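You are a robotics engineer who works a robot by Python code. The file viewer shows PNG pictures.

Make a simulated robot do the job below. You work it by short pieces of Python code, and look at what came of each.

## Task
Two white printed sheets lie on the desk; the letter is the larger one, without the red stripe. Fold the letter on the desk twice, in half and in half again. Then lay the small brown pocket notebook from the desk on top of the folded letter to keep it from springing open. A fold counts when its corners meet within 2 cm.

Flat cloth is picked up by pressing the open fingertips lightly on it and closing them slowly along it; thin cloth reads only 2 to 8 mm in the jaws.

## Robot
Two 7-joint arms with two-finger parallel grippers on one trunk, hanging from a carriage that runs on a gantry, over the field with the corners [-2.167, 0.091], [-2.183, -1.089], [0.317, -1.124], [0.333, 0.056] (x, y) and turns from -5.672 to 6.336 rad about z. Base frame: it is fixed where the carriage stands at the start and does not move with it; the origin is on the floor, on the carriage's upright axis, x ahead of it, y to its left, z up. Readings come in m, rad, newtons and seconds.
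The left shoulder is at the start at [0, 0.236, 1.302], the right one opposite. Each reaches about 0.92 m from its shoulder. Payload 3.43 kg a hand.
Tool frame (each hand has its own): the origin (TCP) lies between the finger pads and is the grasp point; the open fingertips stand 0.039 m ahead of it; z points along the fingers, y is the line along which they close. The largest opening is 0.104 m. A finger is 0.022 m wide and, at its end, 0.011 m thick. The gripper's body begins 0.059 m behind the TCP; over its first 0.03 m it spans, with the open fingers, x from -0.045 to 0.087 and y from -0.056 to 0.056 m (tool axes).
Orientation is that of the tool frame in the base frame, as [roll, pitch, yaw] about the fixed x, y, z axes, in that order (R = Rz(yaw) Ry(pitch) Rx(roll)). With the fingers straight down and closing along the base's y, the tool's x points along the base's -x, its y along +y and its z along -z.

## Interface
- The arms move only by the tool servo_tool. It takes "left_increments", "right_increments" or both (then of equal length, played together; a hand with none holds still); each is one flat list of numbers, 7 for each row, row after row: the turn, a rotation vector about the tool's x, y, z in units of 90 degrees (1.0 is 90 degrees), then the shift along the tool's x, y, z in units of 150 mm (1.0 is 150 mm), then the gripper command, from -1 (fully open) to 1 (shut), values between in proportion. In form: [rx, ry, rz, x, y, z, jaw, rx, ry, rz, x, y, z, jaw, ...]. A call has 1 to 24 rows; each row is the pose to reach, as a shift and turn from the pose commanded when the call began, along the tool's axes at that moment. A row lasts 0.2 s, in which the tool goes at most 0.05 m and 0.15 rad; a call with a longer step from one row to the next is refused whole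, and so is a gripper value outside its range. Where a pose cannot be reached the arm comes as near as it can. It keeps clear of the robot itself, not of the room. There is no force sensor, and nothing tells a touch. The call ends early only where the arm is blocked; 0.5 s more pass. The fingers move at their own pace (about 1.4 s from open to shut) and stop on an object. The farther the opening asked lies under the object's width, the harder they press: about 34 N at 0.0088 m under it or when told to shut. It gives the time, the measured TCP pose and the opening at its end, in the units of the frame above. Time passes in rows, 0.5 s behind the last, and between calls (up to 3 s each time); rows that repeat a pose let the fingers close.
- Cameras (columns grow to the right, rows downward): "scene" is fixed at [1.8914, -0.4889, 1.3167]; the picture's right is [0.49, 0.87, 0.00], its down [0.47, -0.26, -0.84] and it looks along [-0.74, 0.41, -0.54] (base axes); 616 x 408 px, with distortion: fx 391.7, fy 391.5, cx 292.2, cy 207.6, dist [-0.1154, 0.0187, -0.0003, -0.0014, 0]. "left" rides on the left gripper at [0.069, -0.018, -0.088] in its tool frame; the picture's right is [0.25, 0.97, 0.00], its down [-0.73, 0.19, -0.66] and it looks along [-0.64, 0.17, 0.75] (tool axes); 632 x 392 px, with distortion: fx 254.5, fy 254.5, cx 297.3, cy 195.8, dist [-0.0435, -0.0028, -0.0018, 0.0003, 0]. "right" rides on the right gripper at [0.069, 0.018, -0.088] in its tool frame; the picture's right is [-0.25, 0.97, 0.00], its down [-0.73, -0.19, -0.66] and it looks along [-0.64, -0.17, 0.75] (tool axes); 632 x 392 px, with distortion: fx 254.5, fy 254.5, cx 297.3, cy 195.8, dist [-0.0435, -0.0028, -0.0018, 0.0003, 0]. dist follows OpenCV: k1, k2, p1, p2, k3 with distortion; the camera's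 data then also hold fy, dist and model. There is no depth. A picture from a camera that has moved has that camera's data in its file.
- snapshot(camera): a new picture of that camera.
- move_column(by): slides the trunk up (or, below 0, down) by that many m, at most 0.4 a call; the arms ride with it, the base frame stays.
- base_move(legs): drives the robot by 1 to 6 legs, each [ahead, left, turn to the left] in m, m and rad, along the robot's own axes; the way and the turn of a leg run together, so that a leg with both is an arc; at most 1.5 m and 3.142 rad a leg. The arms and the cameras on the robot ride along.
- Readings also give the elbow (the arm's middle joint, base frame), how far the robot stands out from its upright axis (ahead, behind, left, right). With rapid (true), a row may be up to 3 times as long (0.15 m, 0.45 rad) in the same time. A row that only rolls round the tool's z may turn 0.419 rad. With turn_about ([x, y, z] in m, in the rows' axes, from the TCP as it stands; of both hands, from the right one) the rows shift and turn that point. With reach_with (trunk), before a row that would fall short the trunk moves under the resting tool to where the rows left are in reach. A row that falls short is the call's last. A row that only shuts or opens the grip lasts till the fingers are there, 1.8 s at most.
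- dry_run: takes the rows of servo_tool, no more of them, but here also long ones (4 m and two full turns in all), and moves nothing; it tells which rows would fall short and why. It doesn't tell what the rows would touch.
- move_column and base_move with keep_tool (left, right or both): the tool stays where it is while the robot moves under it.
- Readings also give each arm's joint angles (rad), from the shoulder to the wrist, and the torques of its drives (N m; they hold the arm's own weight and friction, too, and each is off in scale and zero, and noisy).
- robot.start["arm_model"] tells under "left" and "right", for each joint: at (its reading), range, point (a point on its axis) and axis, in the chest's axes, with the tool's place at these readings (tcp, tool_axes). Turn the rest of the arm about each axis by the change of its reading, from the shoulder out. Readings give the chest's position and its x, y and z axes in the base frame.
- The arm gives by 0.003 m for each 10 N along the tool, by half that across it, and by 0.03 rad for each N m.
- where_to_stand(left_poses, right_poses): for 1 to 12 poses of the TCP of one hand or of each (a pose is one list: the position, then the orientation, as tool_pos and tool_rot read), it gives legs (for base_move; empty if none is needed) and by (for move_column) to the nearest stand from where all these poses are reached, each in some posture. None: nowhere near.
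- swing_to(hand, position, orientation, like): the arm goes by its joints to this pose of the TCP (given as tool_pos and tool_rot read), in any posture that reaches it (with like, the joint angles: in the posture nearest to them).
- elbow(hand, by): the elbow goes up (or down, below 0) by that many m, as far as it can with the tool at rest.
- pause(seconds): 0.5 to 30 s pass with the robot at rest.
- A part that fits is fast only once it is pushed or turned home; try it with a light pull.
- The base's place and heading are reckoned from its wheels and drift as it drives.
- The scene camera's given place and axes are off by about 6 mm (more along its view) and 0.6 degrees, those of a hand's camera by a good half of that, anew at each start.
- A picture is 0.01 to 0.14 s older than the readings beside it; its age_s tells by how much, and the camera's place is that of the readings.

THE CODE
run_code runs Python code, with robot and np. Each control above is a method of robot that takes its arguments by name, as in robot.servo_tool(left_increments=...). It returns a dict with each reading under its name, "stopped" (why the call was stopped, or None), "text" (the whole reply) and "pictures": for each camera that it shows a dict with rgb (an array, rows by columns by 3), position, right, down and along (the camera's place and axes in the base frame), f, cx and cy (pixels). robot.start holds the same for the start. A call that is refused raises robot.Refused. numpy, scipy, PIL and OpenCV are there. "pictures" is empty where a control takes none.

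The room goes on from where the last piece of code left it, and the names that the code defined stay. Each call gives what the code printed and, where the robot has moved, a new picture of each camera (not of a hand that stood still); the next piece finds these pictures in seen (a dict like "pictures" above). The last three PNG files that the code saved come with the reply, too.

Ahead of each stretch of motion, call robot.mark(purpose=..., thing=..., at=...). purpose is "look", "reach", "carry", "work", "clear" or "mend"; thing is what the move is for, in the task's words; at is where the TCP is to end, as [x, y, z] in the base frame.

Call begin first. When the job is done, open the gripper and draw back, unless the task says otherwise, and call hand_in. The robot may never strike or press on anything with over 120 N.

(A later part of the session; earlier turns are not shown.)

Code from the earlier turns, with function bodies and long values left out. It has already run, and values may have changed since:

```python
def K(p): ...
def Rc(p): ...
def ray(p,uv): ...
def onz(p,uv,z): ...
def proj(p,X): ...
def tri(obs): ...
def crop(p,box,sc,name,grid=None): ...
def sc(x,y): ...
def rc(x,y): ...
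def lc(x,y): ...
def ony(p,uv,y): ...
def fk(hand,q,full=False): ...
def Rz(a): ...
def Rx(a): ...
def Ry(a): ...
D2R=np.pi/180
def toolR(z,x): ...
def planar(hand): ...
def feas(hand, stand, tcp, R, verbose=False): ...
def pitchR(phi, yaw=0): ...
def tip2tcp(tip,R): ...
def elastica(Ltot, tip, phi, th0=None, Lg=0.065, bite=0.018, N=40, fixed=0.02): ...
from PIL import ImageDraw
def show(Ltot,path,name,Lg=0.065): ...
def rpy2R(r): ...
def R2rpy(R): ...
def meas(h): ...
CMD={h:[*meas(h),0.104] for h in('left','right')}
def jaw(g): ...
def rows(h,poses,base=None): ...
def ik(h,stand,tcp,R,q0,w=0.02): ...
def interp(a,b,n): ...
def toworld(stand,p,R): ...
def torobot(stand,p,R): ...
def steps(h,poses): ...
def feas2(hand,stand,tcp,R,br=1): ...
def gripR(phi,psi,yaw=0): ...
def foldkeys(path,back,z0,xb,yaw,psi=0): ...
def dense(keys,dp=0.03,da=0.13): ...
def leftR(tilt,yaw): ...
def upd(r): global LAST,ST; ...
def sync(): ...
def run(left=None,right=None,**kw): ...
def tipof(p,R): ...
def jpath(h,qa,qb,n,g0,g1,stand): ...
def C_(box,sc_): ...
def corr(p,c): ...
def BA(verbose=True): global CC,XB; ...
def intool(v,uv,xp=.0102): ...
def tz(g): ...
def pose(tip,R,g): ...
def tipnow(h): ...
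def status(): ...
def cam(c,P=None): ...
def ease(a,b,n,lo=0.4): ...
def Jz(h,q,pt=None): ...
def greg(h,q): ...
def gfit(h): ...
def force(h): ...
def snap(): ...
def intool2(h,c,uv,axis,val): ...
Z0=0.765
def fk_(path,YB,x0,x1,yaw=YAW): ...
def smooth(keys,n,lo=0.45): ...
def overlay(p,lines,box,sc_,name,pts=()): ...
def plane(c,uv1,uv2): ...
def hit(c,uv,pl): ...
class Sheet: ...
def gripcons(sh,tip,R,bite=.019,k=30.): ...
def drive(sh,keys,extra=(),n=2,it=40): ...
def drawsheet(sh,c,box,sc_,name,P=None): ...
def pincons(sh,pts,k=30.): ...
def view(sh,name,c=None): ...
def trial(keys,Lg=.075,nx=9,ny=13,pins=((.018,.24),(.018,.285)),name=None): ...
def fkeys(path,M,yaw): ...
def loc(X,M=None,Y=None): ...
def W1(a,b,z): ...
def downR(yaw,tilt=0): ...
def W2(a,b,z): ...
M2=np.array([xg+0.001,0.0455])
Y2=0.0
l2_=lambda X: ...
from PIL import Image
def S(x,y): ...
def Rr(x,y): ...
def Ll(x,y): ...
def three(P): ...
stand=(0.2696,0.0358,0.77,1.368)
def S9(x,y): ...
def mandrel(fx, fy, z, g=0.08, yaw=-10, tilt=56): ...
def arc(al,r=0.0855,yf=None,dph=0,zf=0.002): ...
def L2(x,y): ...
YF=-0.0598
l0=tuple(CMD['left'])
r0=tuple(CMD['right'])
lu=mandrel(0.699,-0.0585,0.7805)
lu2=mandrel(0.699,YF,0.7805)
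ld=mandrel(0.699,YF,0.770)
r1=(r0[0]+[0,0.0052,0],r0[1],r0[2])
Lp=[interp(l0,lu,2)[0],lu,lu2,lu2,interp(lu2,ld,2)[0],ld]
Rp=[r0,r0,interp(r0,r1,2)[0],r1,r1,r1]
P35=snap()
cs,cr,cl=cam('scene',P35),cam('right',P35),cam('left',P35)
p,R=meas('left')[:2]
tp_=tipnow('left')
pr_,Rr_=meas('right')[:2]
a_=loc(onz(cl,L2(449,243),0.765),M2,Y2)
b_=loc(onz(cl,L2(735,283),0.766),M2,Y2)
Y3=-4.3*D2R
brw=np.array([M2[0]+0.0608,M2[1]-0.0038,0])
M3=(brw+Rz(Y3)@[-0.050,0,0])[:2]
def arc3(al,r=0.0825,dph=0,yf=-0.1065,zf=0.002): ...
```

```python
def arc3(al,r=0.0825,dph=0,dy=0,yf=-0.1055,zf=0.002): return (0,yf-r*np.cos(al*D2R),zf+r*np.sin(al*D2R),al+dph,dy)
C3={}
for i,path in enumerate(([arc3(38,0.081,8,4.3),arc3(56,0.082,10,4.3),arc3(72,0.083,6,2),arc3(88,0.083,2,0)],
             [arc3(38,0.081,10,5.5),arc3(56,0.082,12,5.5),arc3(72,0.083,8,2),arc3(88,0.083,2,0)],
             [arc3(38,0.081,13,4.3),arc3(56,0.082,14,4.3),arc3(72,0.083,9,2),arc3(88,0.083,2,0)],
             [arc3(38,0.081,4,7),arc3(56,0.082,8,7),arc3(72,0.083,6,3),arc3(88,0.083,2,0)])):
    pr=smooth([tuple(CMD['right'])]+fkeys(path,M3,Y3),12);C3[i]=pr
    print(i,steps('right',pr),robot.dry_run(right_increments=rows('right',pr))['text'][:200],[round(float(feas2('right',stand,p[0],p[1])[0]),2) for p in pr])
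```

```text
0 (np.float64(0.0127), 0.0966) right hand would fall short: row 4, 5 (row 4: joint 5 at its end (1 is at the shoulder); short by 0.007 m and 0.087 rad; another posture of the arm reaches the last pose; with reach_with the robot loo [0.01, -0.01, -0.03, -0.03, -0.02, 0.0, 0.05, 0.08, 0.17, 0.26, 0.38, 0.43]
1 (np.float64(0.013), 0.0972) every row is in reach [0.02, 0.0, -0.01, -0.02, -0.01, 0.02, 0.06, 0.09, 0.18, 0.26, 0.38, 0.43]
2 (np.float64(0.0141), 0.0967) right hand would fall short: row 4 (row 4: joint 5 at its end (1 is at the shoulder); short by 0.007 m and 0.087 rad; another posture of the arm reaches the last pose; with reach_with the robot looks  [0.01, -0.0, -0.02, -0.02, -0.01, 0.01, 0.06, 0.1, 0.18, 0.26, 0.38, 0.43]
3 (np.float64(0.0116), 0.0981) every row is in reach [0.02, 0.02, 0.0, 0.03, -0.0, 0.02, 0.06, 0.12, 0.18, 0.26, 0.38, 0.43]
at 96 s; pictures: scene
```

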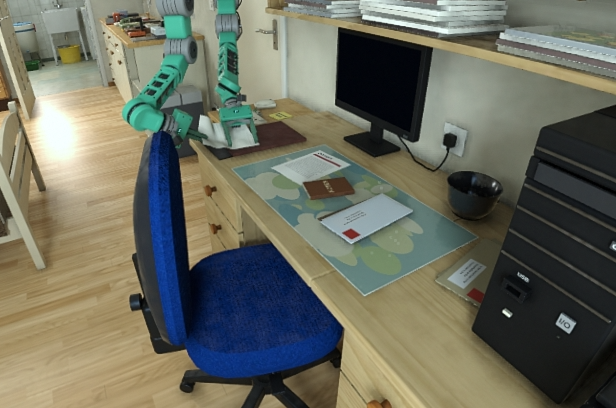

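```python
path=[arc3(38,0.081,7,6.3),arc3(56,0.082,10,6.3),arc3(72,0.0835,6,2.5),arc3(88,0.084,2,0)]
pr=smooth([tuple(CMD['right'])]+fkeys(path,M3,Y3),12)
t=robot.dry_run(right_increments=rows('right',pr))['text'][:300];print(t)
if t.startswith('every'):
    robot.mark(purpose='work',thing='letter (second fold)',at=[float(v) for v in pr[-1][0]])
    r=run(right=pr)
    status();print(force('left'))
    P36=snap()
    crop(P36['scene'],(180,75,285,165),10,'s.png',10)
    crop(P36['right'],(40,0,420,300),3,'r.png',20)
    crop(P36['left'],(0,0,632,300),2,'l.png',20)
```

```text
every row is in reach
left tip [ 0.7144 -0.0118  0.7767] err mm [ 0.2 -0.7  6.1] rot [-0.019 -0.016 -0.003] gap 0.0802 
   q [-1.185, -0.065, 0.641, 0.602, 2.29, 0.311, 0.819] tq [-0.17, 7.41, 6.45, 6.09, -0.22, 0.65, -0.47] elb [0.2037, 0.1594, 1.0911]
right tip [ 0.67   -0.0622  0.8491] err mm [-1.8  0.5 -1.6] rot [ 0.001 -0.001  0.001] gap 0.0014 
   q [0.48, -0.651, 0.223, 2.121, 2.433, 2.087, -0.346] tq [1.4, 2.53, 8.52, 11.51, 0.18, 0.63, 0.1] elb [0.3094, -0.1682, 1.0731]
[0.2696, 0.0358, 0.77] [0.268, 0.0368, 1.3665] 98.8
('Fz 9.8', 'res', array([-0.17, -5.64, -4.93, -6.49, -0.  ,  1.48, -0.37]), 'Jz', array([-0.  ,  0.64,  0.65,  0.53, -0.04, -0.12, -0.  ]))
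at 99 s; pictures: scene, right, s.png, r.png, l.png
```

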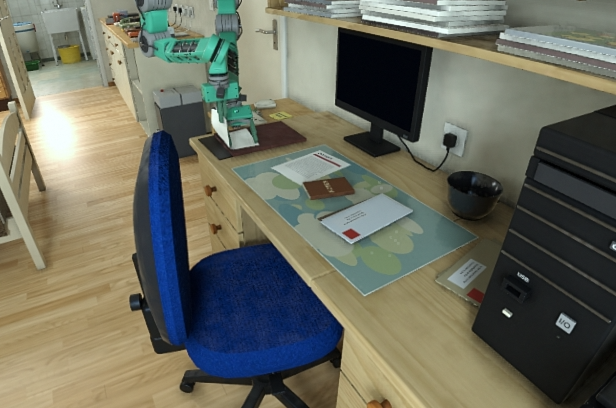

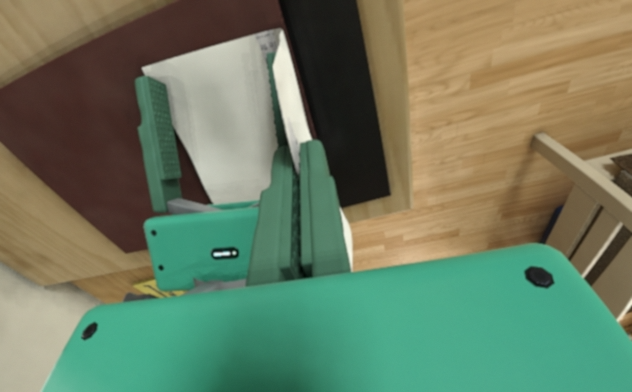

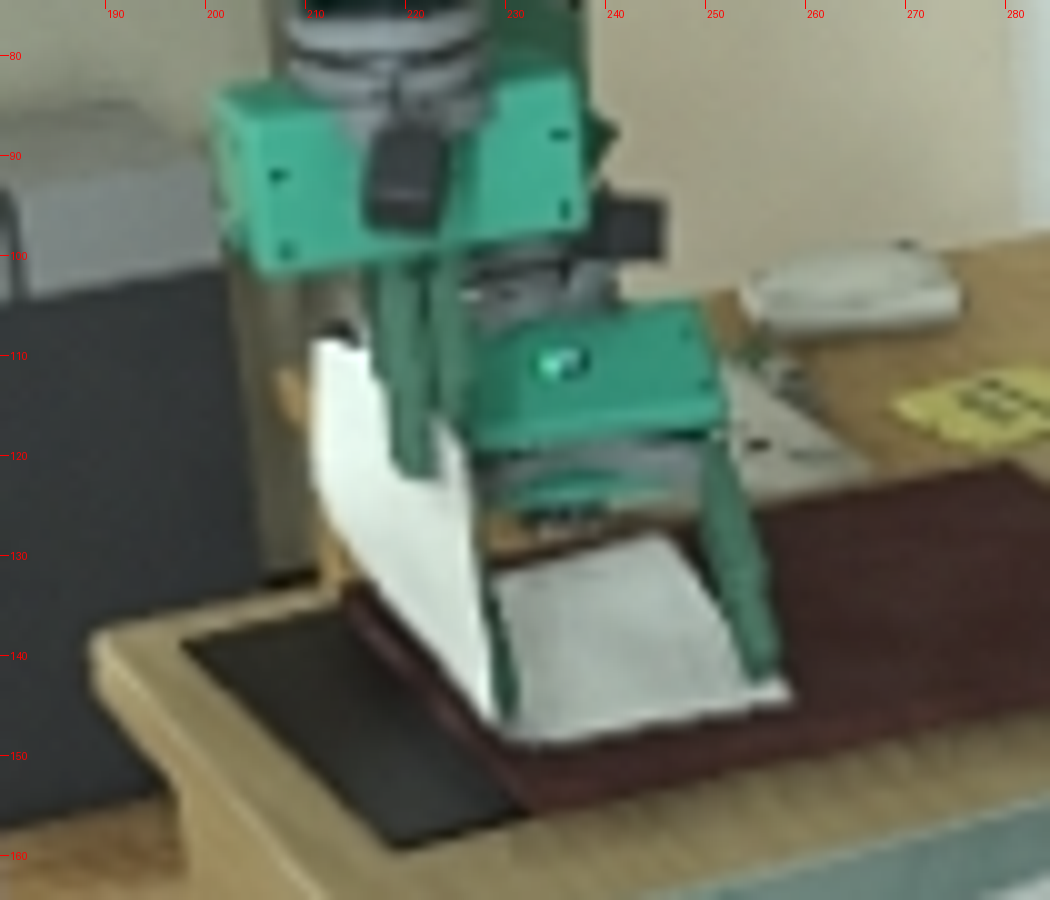

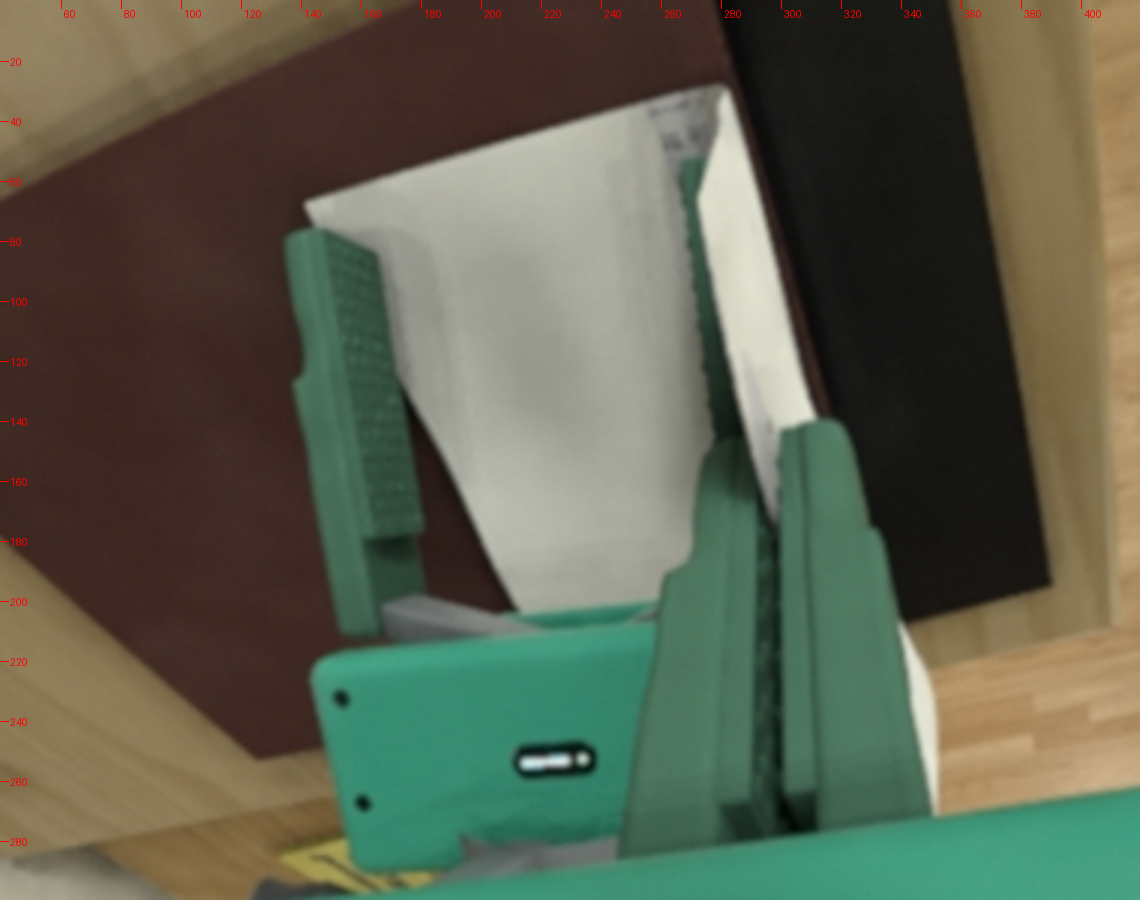

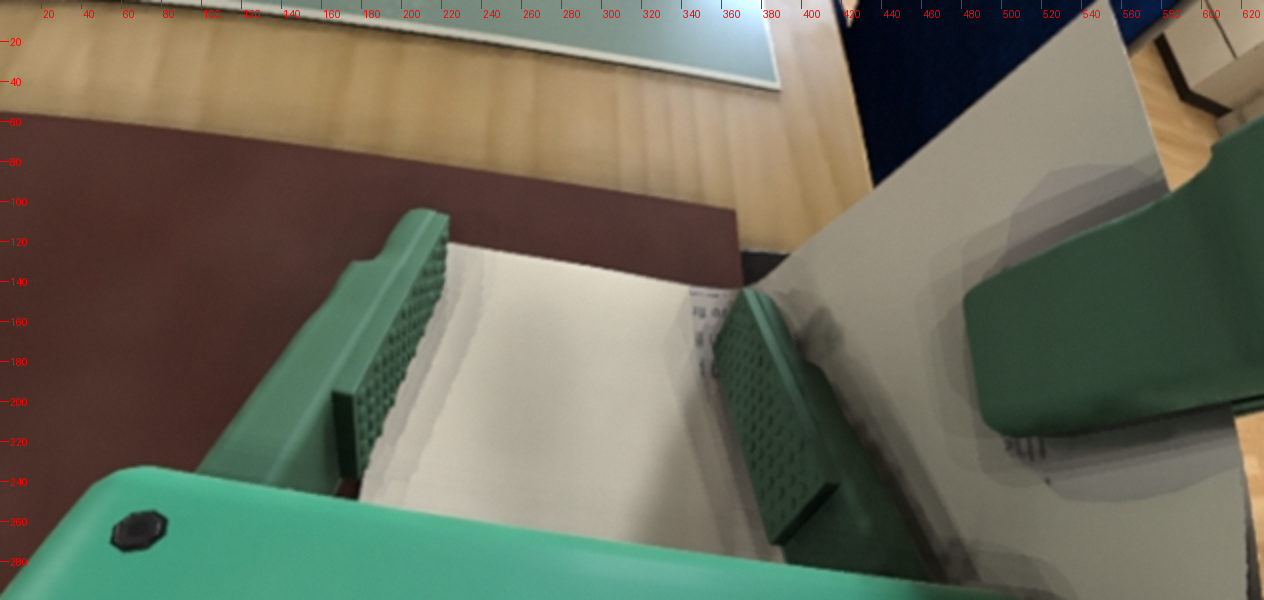

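```python
cs,cr,cl=cam('scene',P36),cam('right',P36),cam('left',P36)
def S10(x,y): return (180+x/10-.5,75+y/10-.5)
for n,o in dict(br=[(cs,S10(794,702)),(cr,Rr(303,203))],hinge=[(cs,S10(498,738)),(cr,Rr(726,86))],end=[(cs,S10(468,450)),(cr,Rr(698,200)),(cl,L2(1110,-5))],end2=[(cr,Rr(698,200)),(cl,L2(1110,-5))]).items():
    X,e=tri(o);print(n,loc(X,M3,Y3),e)
print('br on z',loc(onz(cr,Rr(303,203),0.765),M3,Y3),'hinge on z',loc(onz(cr,Rr(722,86),0.766),M3,Y3),'bl',loc(onz(cs,S10(662,533),0.765),M3,Y3),'back edge',loc(onz(cr,Rr(520,610),0.765),M3,Y3),loc(onz(cr,Rr(410,392),0.765),M3,Y3))
print('right tip',loc(tipnow('right'),M3,Y3),force('right'))
```

```text
br [51.  -2.3 -2.6] [0.0001, 0.0001]
hinge [  47.5 -108.5    3.6] [0.0005, 0.0005]
end [  49.4 -110.3  105.6] [0.0012, 0.0014, 0.001]
end2 [  49.7 -111.   104.6] [0.0009, 0.0009]
br on z [51.2 -4.   0. ] hinge on z [  47.3 -107.9    1. ] bl [-116.6    9.1    0. ] back edge [-82.8   5.7   0. ] [ 0.3 -2.4  0. ]
right tip [  -1.8 -108.1   84.1] ('Fz -6.1', 'res', array([ 1.4 ,  1.5 ,  2.53,  1.98,  0.07,  0.34, -0.06]), 'Jz', array([-0.  ,  0.25,  0.35,  0.38,  0.  , -0.  ,  0.  ]))
at 99 s; pictures: none, as the robot has not moved
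```

```python
def W3(a,y,z): return np.array([M3[0],M3[1],0])+Rz(Y3)@[a,y,0]+[0,0,z]
kl=[tuple(CMD['left']),mandrel(0.698,YF+0.002,0.785,0.075),pose(W3(0.020,-0.043,0.798),leftR(56,-9*D2R),0.05),pose(W3(-0.040,-0.033,0.800),leftR(56,-7*D2R),0.022),pose(W3(-0.072,-0.029,0.794),leftR(56,-5*D2R),0.022)]
pl=smooth(kl,9)
r0=tuple(CMD['right']);r1=fkeys([arc3(92,0.0815,1,0,yf=-0.1075)],M3,Y3)[0]
pr=[(r0[0]-[0,0,0.002],r0[1],r0[2])]*3;pr+=interp(pr[-1],r1,4)
t=robot.dry_run(left_increments=rows('left',pl),right_increments=rows('right',pr+[pr[-1]]*2))['text'][:300];print(t,steps('left',pl))
if t.startswith('every'):
    robot.mark(purpose='reach',thing='letter (hold its back left corner)',at=[float(v) for v in pl[-1][0]])
    r=run(left=pl,right=pr)
    status()
    P37=snap()
    crop(P37['scene'],(180,75,285,165),10,'s.png',10)
    crop(P37['right'],(40,0,420,300),3,'r.png',20)
    crop(P37['left'],(0,0,632,300),2,'l.png',20)
```

```text
every row is in reach (np.float64(0.0172), 0.0154)
left tip [0.6051 0.0217 0.7928] err mm [-0.8 -0.1 -1.1] rot [-0.002  0.003 -0.002] gap 0.0221 
   q [-1.271, -0.524, 0.82, 0.949, 2.155, 0.522, 0.908] tq [-0.06, 6.99, 10.15, 12.79, -0.28, -0.83, -0.14] elb [0.1059, 0.2013, 1.082]
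right tip [ 0.6728 -0.0585  0.8509] err mm [0.7 0.3 2.7] rot [0.007 0.001 0.003] gap 0.0014 
   q [0.428, -0.632, 0.234, 2.098, 2.367, 2.129, -0.323] tq [1.25, 0.8, 6.42, 9.75, 0.08, 0.25, 0.16] elb [0.3183, -0.174, 1.0717]
[0.2696, 0.0358, 0.77] [0.268, 0.0367, 1.3665] 101.1
at 102 s; pictures: scene, right, left, s.png, r.png, l.png
```

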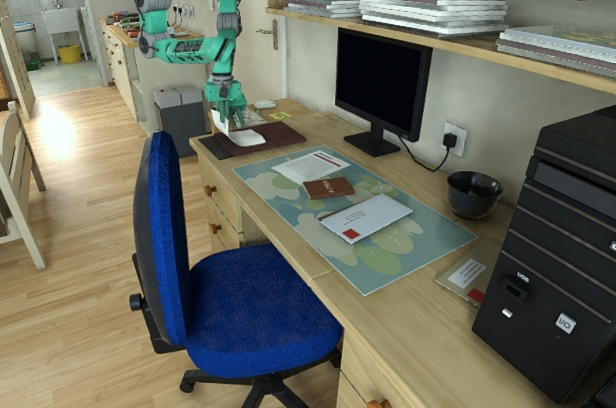

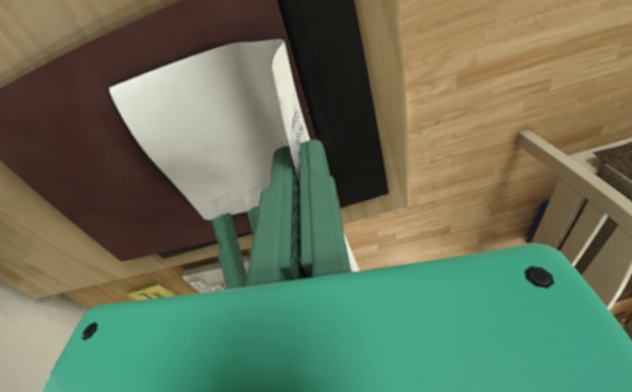

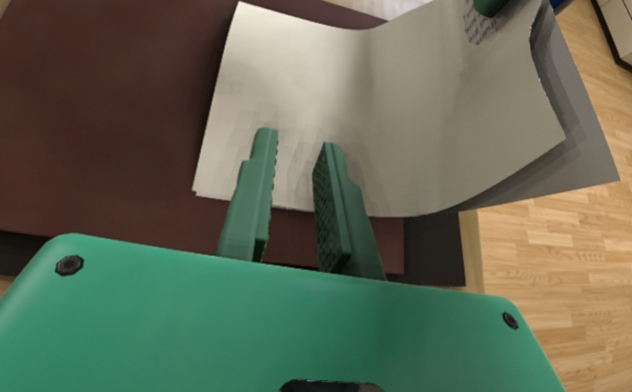

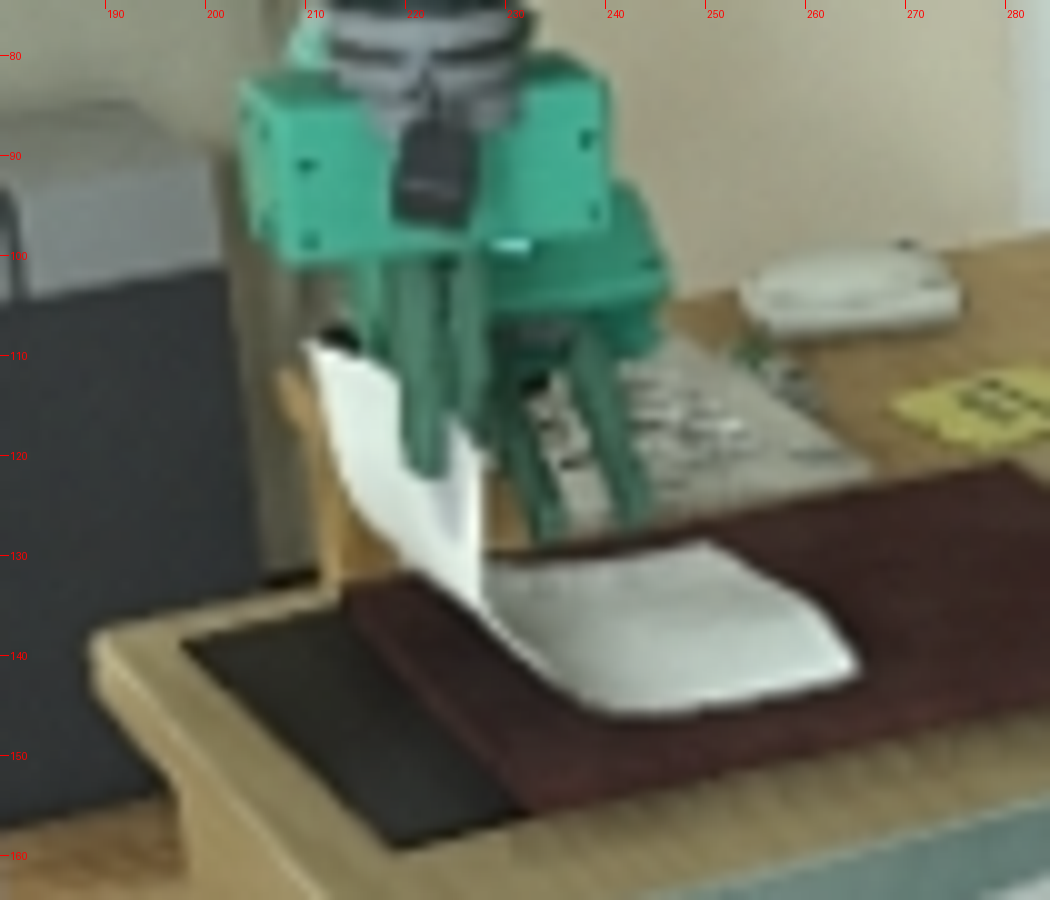

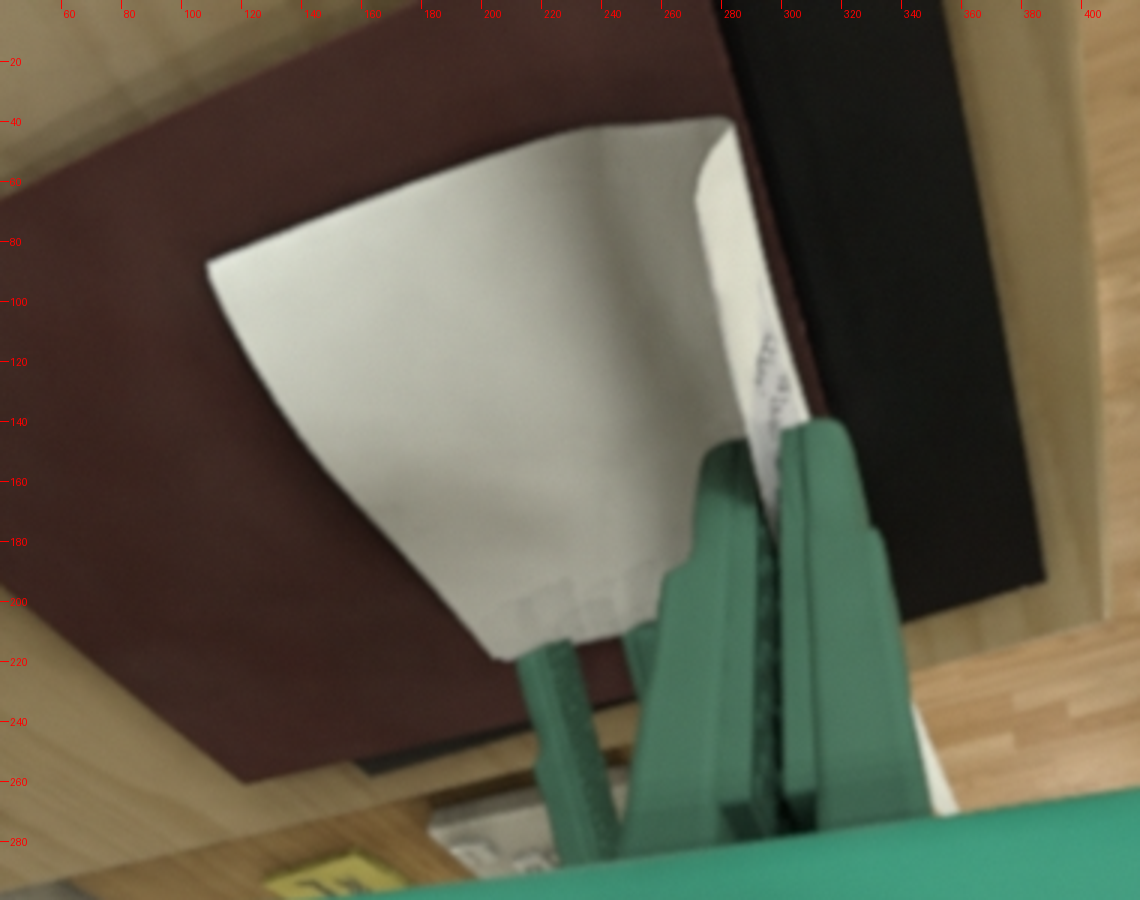

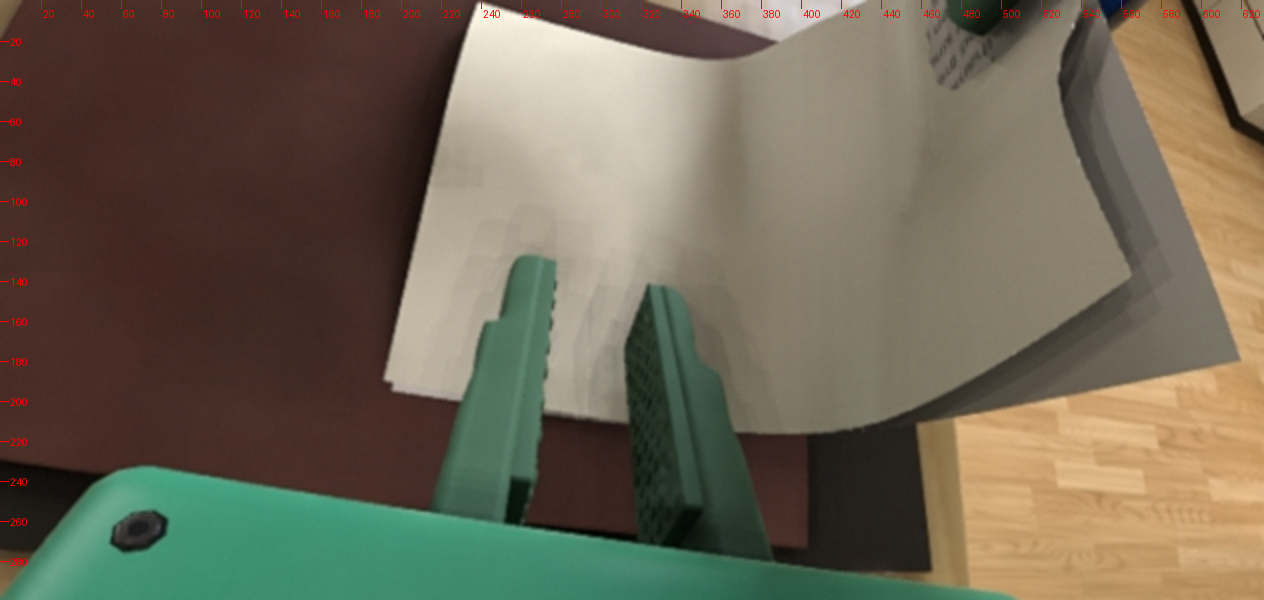

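```python
cs,cr,cl=cam('scene',P37),cam('right',P37),cam('left',P37)
pts={}
for n,o in dict(br=[(cs,S10(861,668)),(cr,Rr(206,263)),(cl,L2(478,2))],bl=[(cs,S10(712,541)),(cr,Rr(495,659)),(cl,L2(388,385))],low=[(cs,S10(610,712)),(cr,Rr(585,127))],knee=[(cs,S10(482,605)),(cr,Rr(730,118))],end=[(cs,S10(482,455)),(cr,Rr(695,200))],
    outerc=[(cs,S10(303,343)),(cl,L2(1240,359))]).items():
    X,e=tri(o);pts[n]=X;print(n,X.round(4),loc(X,M3,Y3),e)
print('bl on z',onz(cl,L2(392,390),0.765),onz(cl,L2(385,381),0.767))
for uv in [(470,400),(600,417),(780,434)]: print('left edge',onz(cl,L2(*uv),0.765))
```

```text
br [0.7286 0.0659 0.7679] [47.  24.   2.9] [0.001, 0.0012, 0.0002]
bl [0.5843 0.0746 0.7658] [-97.6  21.9   0.8] [0.0006, 0.0004, 0.0002]
low [ 0.7237 -0.0311  0.7707] [ 49.4 -73.    5.7] [0.0044, 0.0044]
knee [ 0.7202 -0.0677  0.8174] [  48.6 -109.8   52.4] [0.0002, 0.0002]
end [ 0.7214 -0.0637  0.8692] [  49.5 -105.7  104.2] [0.0005, 0.0005]
outerc [ 0.5789 -0.0735  0.8675] [ -91.9 -126.2  102.5] [0.0013, 0.0013]
bl on z [0.5831 0.0732 0.765 ] [0.585  0.0751 0.767 ]
left edge [0.5825 0.0512 0.765 ]
left edge [0.5813 0.0121 0.765 ]
left edge [ 0.5815 -0.0493  0.765 ]
at 102 s; pictures: none, as the robot has not moved
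```

```python
Y4=-2.8*D2R;bl4=np.array([0.5836,0.0738,0])
def W4(a,y,z): return bl4+Rz(Y4)@[a,y,0]+[0,0,z]
def rk(a,y,z,ph,dy=0,g=0.0): return pose(W4(a,y,Z0+z),pitchR(ph,Y4+dy*D2R),g)
for lyaw,la in ((-3,0.022),(10,0.018)):
  lp=pose(W4(la,-0.030,0.7705),leftR(56,lyaw*D2R),0.022)
  for a in (0.097,0.080,0.070,0.060,0.050):
    pr=smooth([tuple(CMD['right']),rk(a,-0.110,0.088,95),rk(a,-0.065,0.075,120),rk(a,-0.035,0.042,138),rk(a,-0.022,0.009,141)],16)
    pl=interp(tuple(CMD['left']),lp,3);pl+=[lp]*13
    print(lyaw,a,robot.dry_run(left_increments=rows('left',pl),right_increments=rows('right',pr))['text'][:260])
```

```text
-3 0.097 every row is in reach
-3 0.08 every row is in reach
-3 0.07 every row is in reach
-3 0.06 every row is in reach
-3 0.05 every row is in reach
10 0.097 every row is in reach
10 0.08 every row is in reach
10 0.07 every row is in reach
10 0.06 every row is in reach
10 0.05 every row is in reach
at 102 s; pictures: scene
```

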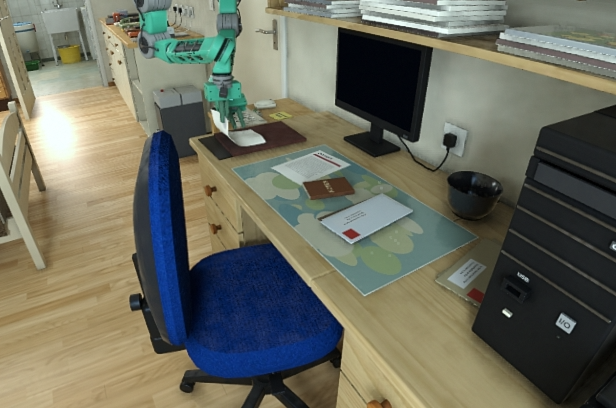

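```python
lp=pose(W4(0.022,-0.030,0.7705),leftR(56,Y4),0.022)
for a in (0.03,0.0,-0.04):
    pr=smooth([tuple(CMD['right']),rk(a,-0.110,0.088,95),rk(a,-0.065,0.075,120),rk(a,-0.035,0.042,138),rk(a,-0.022,0.009,141)],16)
    pl=interp(tuple(CMD['left']),lp,3);pl+=[lp]*13
    print(a,robot.dry_run(left_increments=rows('left',pl),right_increments=rows('right',pr))['text'][:300])
for a in (0.075,0.06,0.05):
  for zt,tl in ((0.816,54),(0.83,54),(0.84,56)):
    pr=[rk(a,-0.110,0.088,95),rk(a,-0.065,0.075,120),rk(a,-0.035,0.042,138),rk(a,-0.022,0.009,141)]
    pl=[lp]*4+[pose(W4(-0.03,-0.035,0.785),leftR(54,Y4),0.03),pose(W4(-0.035,-0.065,zt),leftR(tl,Y4),0.05),pose(W4(0.025,-0.07,zt),leftR(tl,Y4),0.05),pose(W4(0.025,-0.07,0.771),leftR(52,Y4),0.05)]
    pr+=[pr[-1]]*4
    print(a,zt,robot.dry_run(left_increments=rows('left',pl),right_increments=rows('right',pr))['text'][:260])
```

```text
0.03 every row is in reach
0.0 every row is in reach
-0.04 every row is in reach
0.075 0.816 left hand would fall short: row 7 (row 7: the arm would meet the other arm; short by 0.051 m and 0.0 rad; another posture of the arm reaches the last pose; with reach_with the robot looks for a place from which the rows are in reach)
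0.075 0.83 left hand would fall short: row 6, 7, 8 (row 6: the arm would meet the other arm; short by 0.006 m and 0.0 rad; another posture of the arm reaches the last pose; with reach_with the robot looks for a place from which the rows are in reach)
0.075 0.84 left hand would fall short: row 6, 7, 8 (row 6: the arm would meet the other arm; short by 0.007 m and 0.0 rad; another posture of the arm reaches the last pose; with reach_with the robot looks for a place from which the rows are in reach)
0.06 0.816 left hand would fall short: row 7 (row 7: the arm would meet the other arm; short by 0.052 m and 0.0 rad; another posture of the arm reaches the last pose; with reach_with the robot looks for a place from which the rows are in reach)
0.06 0.83 left hand would fall short: row 6, 7, 8 (row 6: the arm would meet the other arm; short by 0.011 m and 0.0 rad; another posture of the arm reaches the last pose; with reach_with the robot looks for a place from which the rows are in reach)
0.06 0.84 left hand would fall short: row 6, 7, 8 (row 6: the arm would meet the other arm; short by 0.016 m and 0.017 rad; another posture of the arm reaches the last pose; with reach_with the robot looks for a place from which the rows are in reach)
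0.05 0.816 left hand would fall short: row 7 (row 7: the arm would meet the other arm; short by 0.054 m and 0.0 rad; another posture of the arm reaches the last pose; with reach_with the robot looks for a place from which the rows are in reach)
0.05 0.83 left hand would fall short: row 6, 7, 8 (row 6: the arm would meet the other arm; short by 0.012 m and 0.0 rad; another posture of the arm reaches the last pose; with reach_with the robot looks for a place from which the rows are in reach)
0.05 0.84 left hand would fall short: row 6, 7, 8 (row 6: the arm would meet the other arm; short by 0.019 m and 0.017 rad; another posture of the arm reaches the last pose; with reach_with the robot looks for a place from which the rows are in reach)
at 102 s; pictures: scene
```

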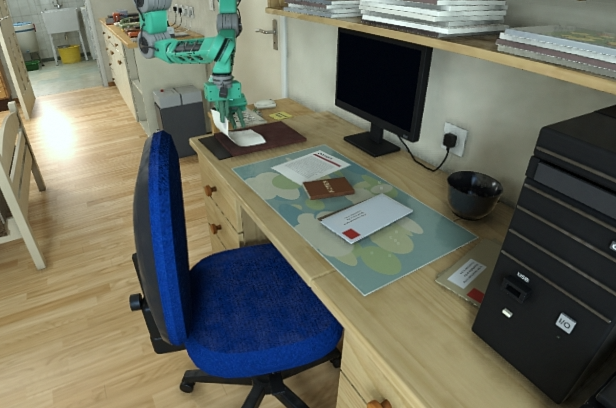

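```python
def test(a,zt,tl,yw,yc,la=0.025):
    pr=[rk(a,-0.110,0.088,95),rk(a,-0.085,0.085,108),rk(a,-0.065,0.075,120),rk(a,-0.045,0.055,132),rk(a,-0.035,0.042,138),rk(a,-0.022,0.009,141)]
    Rl=leftR(tl,Y4+yw*D2R)
    pl=[lp]*6+[pose(W4(-0.03,-0.035,0.785),leftR((56+tl)/2,Y4+yw/2*D2R),0.03),pose(W4(-0.035,yc,zt),Rl,0.05),pose(W4(0.0,yc,zt),Rl,0.05),pose(W4(la,yc,zt),Rl,0.05),pose(W4(la,-0.07,0.771),Rl,0.05)]
    pr+=[pr[-1]]*5
    t=robot.dry_run(left_increments=rows('left',pl),right_increments=rows('right',pr))['text']
    return 'ok' if t.startswith('every') else t[t.find('row'):t.find('row')+14]
for a in (0.062,):
  for tl in (54,58,62):
    for yw in (-15,0,15):
      print(a,tl,yw,[[test(a,zt,tl,yw,yc) for zt in (0.80,0.815,0.83)] for yc in (-0.045,-0.07)])
```

```text
0.062 54 -15 [['row 10 (row 10', 'row 9, 10, 11 ', 'row 9, 10, 11 '], ['ok', 'row 9, 10 (row', 'row 8, 9, 10, ']]
0.062 54 0 [['ok', 'row 9, 10, 11 ', 'row 9, 10, 11 '], ['ok', 'row 9, 10 (row', 'row 8, 9, 10, ']]
0.062 54 15 [['ok', 'row 9, 10 (row', 'row 8, 9, 10, '], ['ok', 'row 9, 10 (row', 'row 8, 9, 10, ']]
0.062 58 -15 [['ok', 'row 9, 10, 11 ', 'row 9, 10, 11 '], ['ok', 'row 9, 10 (row', 'row 9, 10, 11 ']]
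0.062 58 0 [['ok', 'row 9, 10 (row', 'row 9, 10, 11 '], ['ok', 'row 9, 10 (row', 'row 9, 10, 11 ']]
0.062 58 15 [['ok', 'row 10 (row 10', 'row 9, 10, 11 '], ['ok', 'ok', 'row 9, 10, 11 ']]
0.062 62 -15 [['ok', 'row 10 (row 10', 'row 9, 10, 11 '], ['ok', 'row 10 (row 10', 'row 9, 10 (row']]
0.062 62 0 [['ok', 'row 10 (row 10', 'row 9, 10 (row'], ['ok', 'ok', 'row 9, 10 (row']]
0.062 62 15 [['ok', 'ok', 'row 9, 10 (row'], ['ok', 'ok', 'row 9, 10 (row']]
at 102 s; pictures: scene
```

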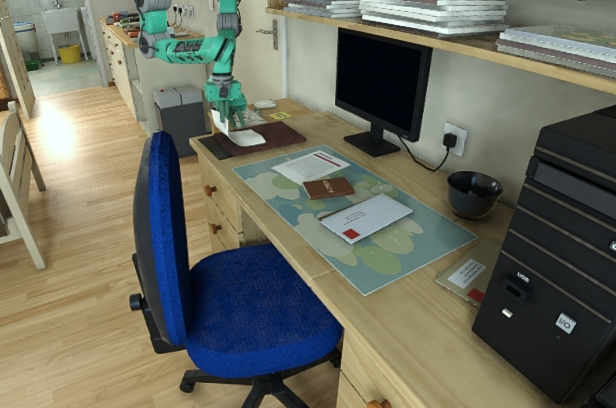

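```python
from scipy.ndimage import map_coordinates as mc
def edge_col(img,x,y0,y1,thr=None):
    g=img.astype(float).mean(2)[:,x];seg=g[y0:y1];d=np.diff(seg);i=np.argmax(d);w=np.clip(d[max(i-2,0):i+3],0,None);return y0+0.5+(np.arange(max(i-2,0),i+3)[:len(w)]*w).sum()/w.sum()
def ona(c,uv,a,M,Y):
    o,d=ray(c,uv);n=Rz(Y)@[1,0,0];p0=np.array([M[0],M[1],0])+n*a;return loc(o+d*((p0-o)@n)/(d@n),M,Y)
img=P37['left']['rgb']
Lp=[ona(cl,(x,edge_col(img,x,0,40)),0.0485,M3,Y3) for x in range(244,385,8)]
Lp+=[ona(cl,L2(*uv),0.0485,M3,Y3) for uv in [(780,42),(820,23),(866,1)]]
imr=P37['right']['rgb']
Rp=[ona(cr,(x,edge_col(imr,x,25,95)),0.0485,M3,Y3) for x in range(114,282,8)]
print(np.array(Lp)[:,1:].T);print(np.array(Rp)[:,1:].T)
Sp=[ona(cs,S10(*uv),0.0485,M3,Y3) for uv in [(861,672),(800,692),(720,708),(660,716),(610,712),(575,700),(540,672),(505,635),(484,605),(483,550),(484,500),(482,455)]]
print(np.array(Sp)[:,1:].T)
im=Image.new('RGB',(900,760),'white');d=ImageDraw.Draw(im)
for P_,c in ((Lp,'red'),(Rp,'blue'),(Sp,'green')):
    for p in P_: X,Y=(p[1]+130)*5.5,720-p[2]*5.5;d.ellipse([X-3,Y-3,X+3,Y+3],fill=c)
d.line([0,720,900,720],fill='black');im.save('prof.png')
```

```text
[[  20.5   14.6    8.6    2.6   -3.4   -9.5  -15.7  -21.9  -28.1  -34.4  -40.7  -47.   -53.2  -59.4  -65.3  -70.8  -75.9  -80.3  -84.9  -93.8 -103.1]
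 [   1.7    1.5    1.6    1.7    1.6    1.7    1.8    1.9    2.1    2.4    2.8    3.3    4.1    5.2    6.7    9.1   12.1   16.2   21.8   32.9   44.8]]
[[   9.6    3.6   -1.7   -7.2  -12.9  -18.2  -24.   -30.   -35.5  -41.6  -47.5  -53.1  -59.2  -65.   -71.1  -77.4  -83.8  -90.1  -95.6 -100.6 -105.2]
 [  14.1   13.2   11.1    9.5    8.1    6.1    5.     4.6    2.8    2.9    2.5    1.5    2.3    2.2    4.1    7.9   15.3   25.5   32.8   38.8   44. ]]
[[  24.1    1.1  -28.6  -50.5  -68.2  -80.2  -91.6 -102.6 -108.8 -107.4 -105.6 -104.9]
 [   2.7   -0.4   -0.7    0.6    5.6   12.4   24.8   40.3   52.2   71.3   88.4  103.8]]
at 102 s; pictures: prof.png
```

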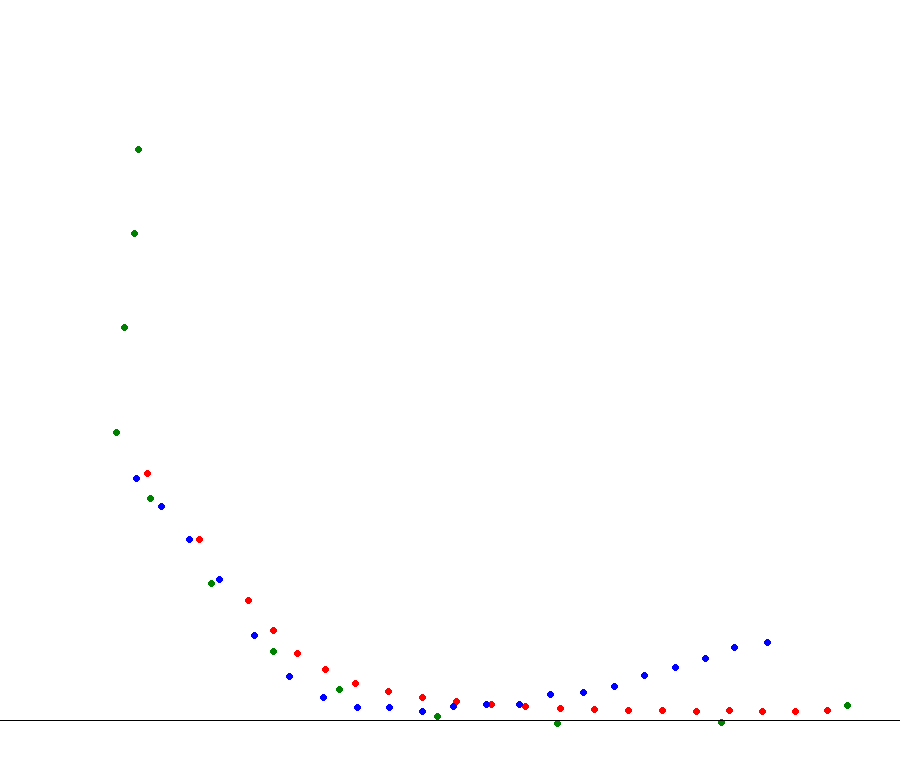

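```python
def l4(X): return np.round((Rz(-Y4)@(np.array(X)-bl4-[0,0,Z0]))*1e3,1)
print('right tip',l4(tipnow('right')),'end',l4(pts['end']),'outer corner',l4(pts['outerc']),'br',l4(pts['br']))
lp=pose(W4(0.021,-0.030,0.7705),leftR(57,Y4),0.022)
pl=smooth([tuple(CMD['left']),pose(W4(0.021,-0.033,0.787),leftR(57,Y4),0.022),lp],5)
robot.mark(purpose='work',thing='letter (hold its back left corner)',at=[float(v) for v in lp[0]])
r=run(left=pl)
status();print(force('left'))
P38=snap()
crop(P38['scene'],(180,75,285,165),10,'s.png',10)
crop(P38['right'],(40,0,420,300),3,'r.png',20)
crop(P38['left'],(0,0,632,300),2,'l.png',20)
```

```text
right tip [  95.6 -127.8   85.9] end [ 144.3 -130.6  104.2] outer corner [   2.5 -147.3  102.5] br [145.2  -0.8   2.9]
left tip [0.6034 0.0436 0.7754] err mm [0.2 0.8 4.7] rot [-0.002 -0.008  0.001] gap 0.0221 
   q [-1.246, -0.482, 0.716, 0.965, 2.018, 0.49, 1.073] tq [-0.18, 4.89, 5.94, 7.14, 0.22, 0.08, -0.07] elb [0.1038, 0.2051, 1.0745]
right tip [ 0.6725 -0.0581  0.8508] err mm [0.4 0.7 2.6] rot [0.007 0.001 0.003] gap 0.0014 
   q [0.428, -0.632, 0.232, 2.098, 2.367, 2.128, -0.323] tq [1.01, 1.22, 6.06, 9.33, 0.11, 0.28, 0.3] elb [0.3183, -0.174, 1.0717]
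[0.2696, 0.0358, 0.77] [0.2678, 0.037, 1.3668] 103.1
('Fz 7.5', 'res', array([-0.18, -2.66, -3.72, -5.47,  0.63,  0.72,  0.03]), 'Jz', array([-0.  ,  0.52,  0.6 ,  0.52, -0.08, -0.09, -0.  ]))
at 103 s; pictures: scene, left, s.png, r.png, l.png
```

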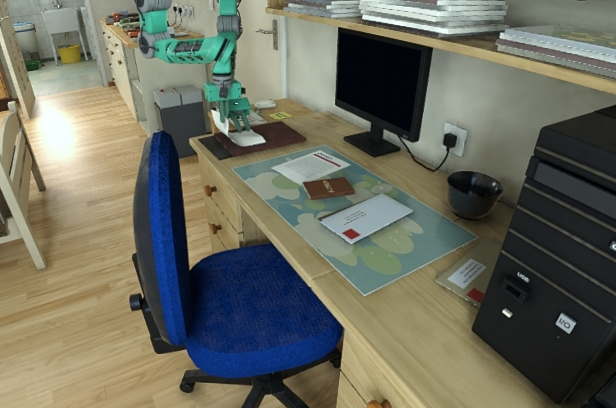

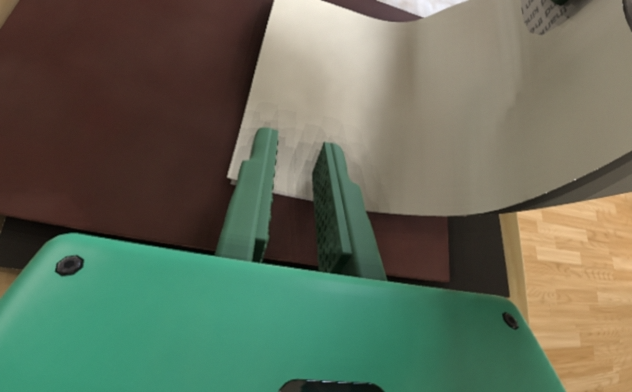

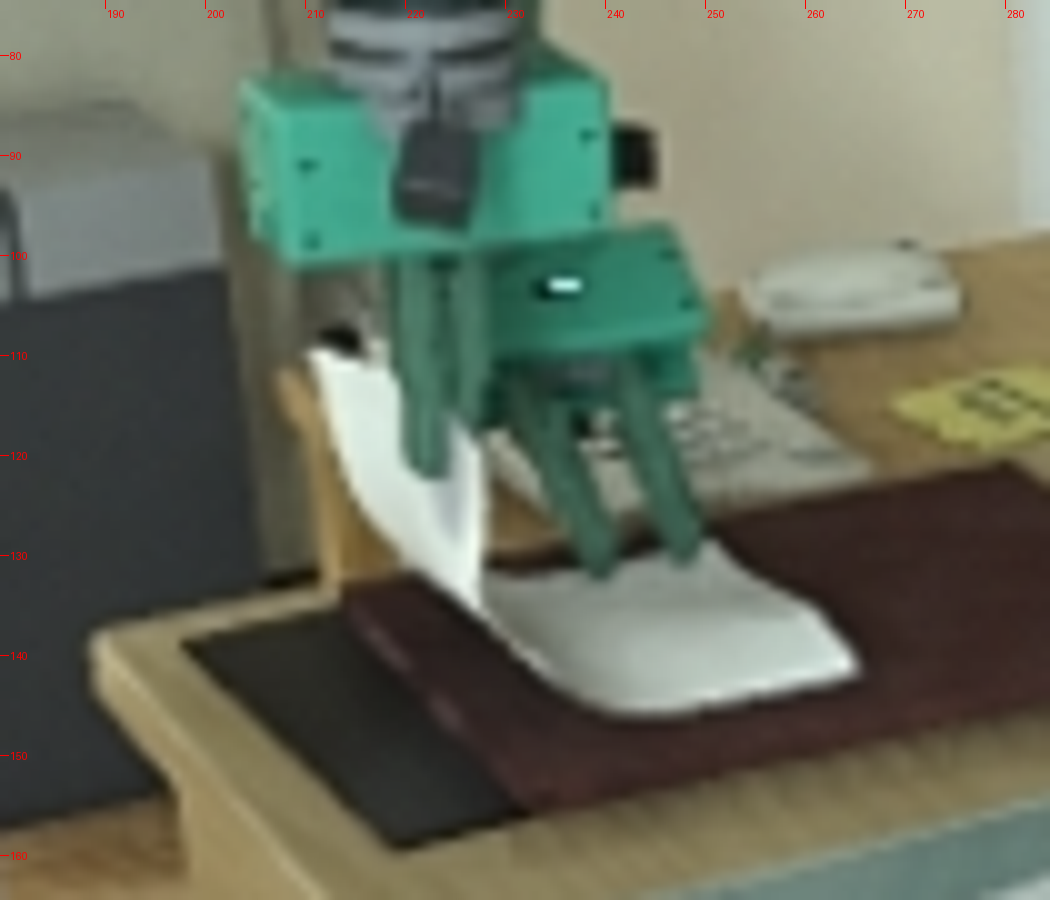

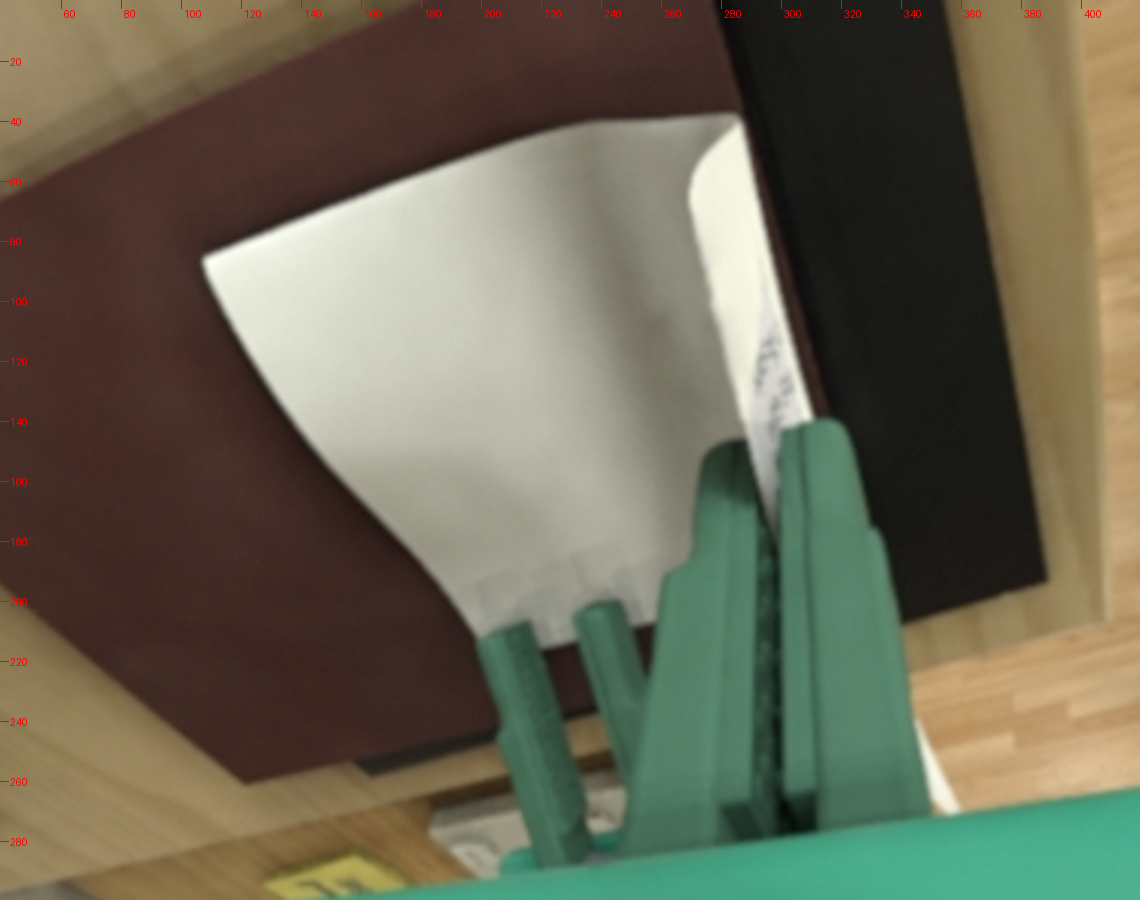

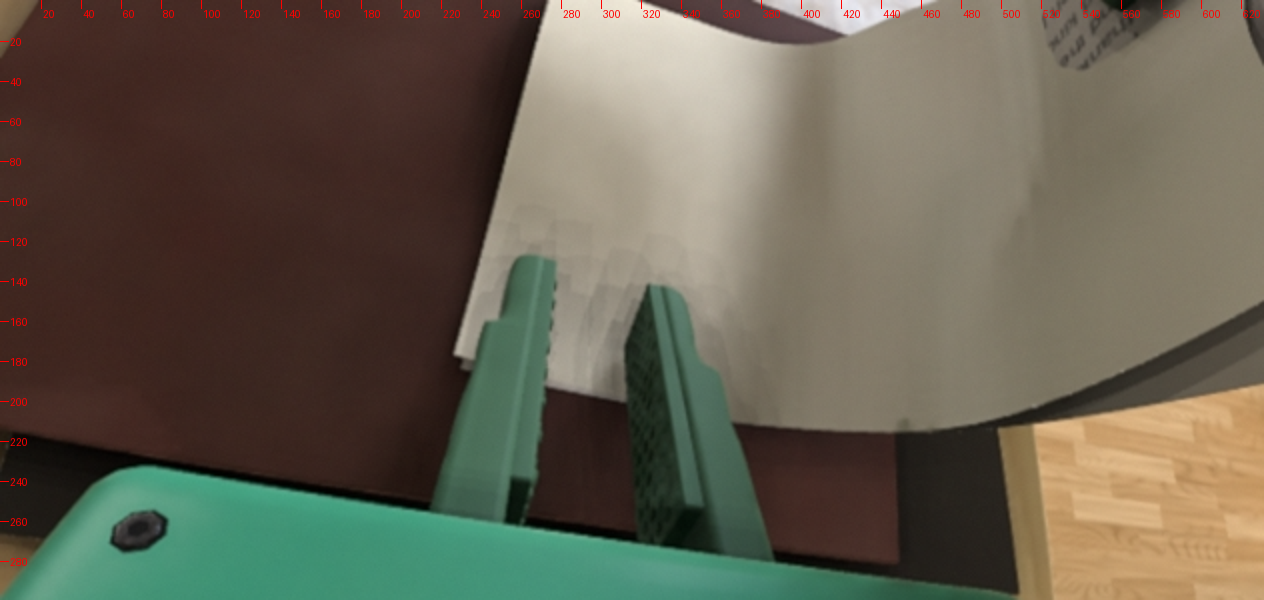

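```python
r0=tuple(CMD['right'])
ro=(r0[0],r0[1],0.009)
r1=rk(0.060,-0.1285,0.081,92,0,0.009)
pr=[ro,ro]+ease(ro,r1,5)
robot.mark(purpose='mend',thing='letter (hold the flap farther from the crease)',at=[float(v) for v in r1[0]])
r=run(right=pr)
status()
P39=snap()
def three(P):
    crop(P['scene'],(180,75,285,165),10,'s.png',10)
    crop(P['right'],(40,0,420,300),3,'r.png',20)
    crop(P['left'],(0,0,632,300),2,'l.png',20)
three(P39)
```

```text
left tip [0.6055 0.0414 0.7747] err mm [ 2.2 -1.4  3.9] rot [-0.003 -0.011 -0.001] gap 0.0221 
   q [-1.246, -0.478, 0.71, 0.967, 2.009, 0.489, 1.082] tq [0.15, 3.52, 5.24, 5.61, 0.29, 0.36, -0.03] elb [0.1038, 0.2051, 1.0745]
right tip [ 0.6361 -0.057   0.8459] err mm [-1.2  0.3 -0. ] rot [ 0.006 -0.001 -0.004] gap 0.0091 
   q [0.38, -0.735, 0.201, 2.187, 2.426, 2.046, -0.246] tq [1.22, -0.72, 5.34, 9.94, 0.12, 0.25, 0.16] elb [0.2846, -0.1923, 1.0897]
[0.2696, 0.0358, 0.77] [0.2681, 0.0368, 1.3666] 106.2
at 107 s; pictures: scene, right, s.png, r.png, l.png
```

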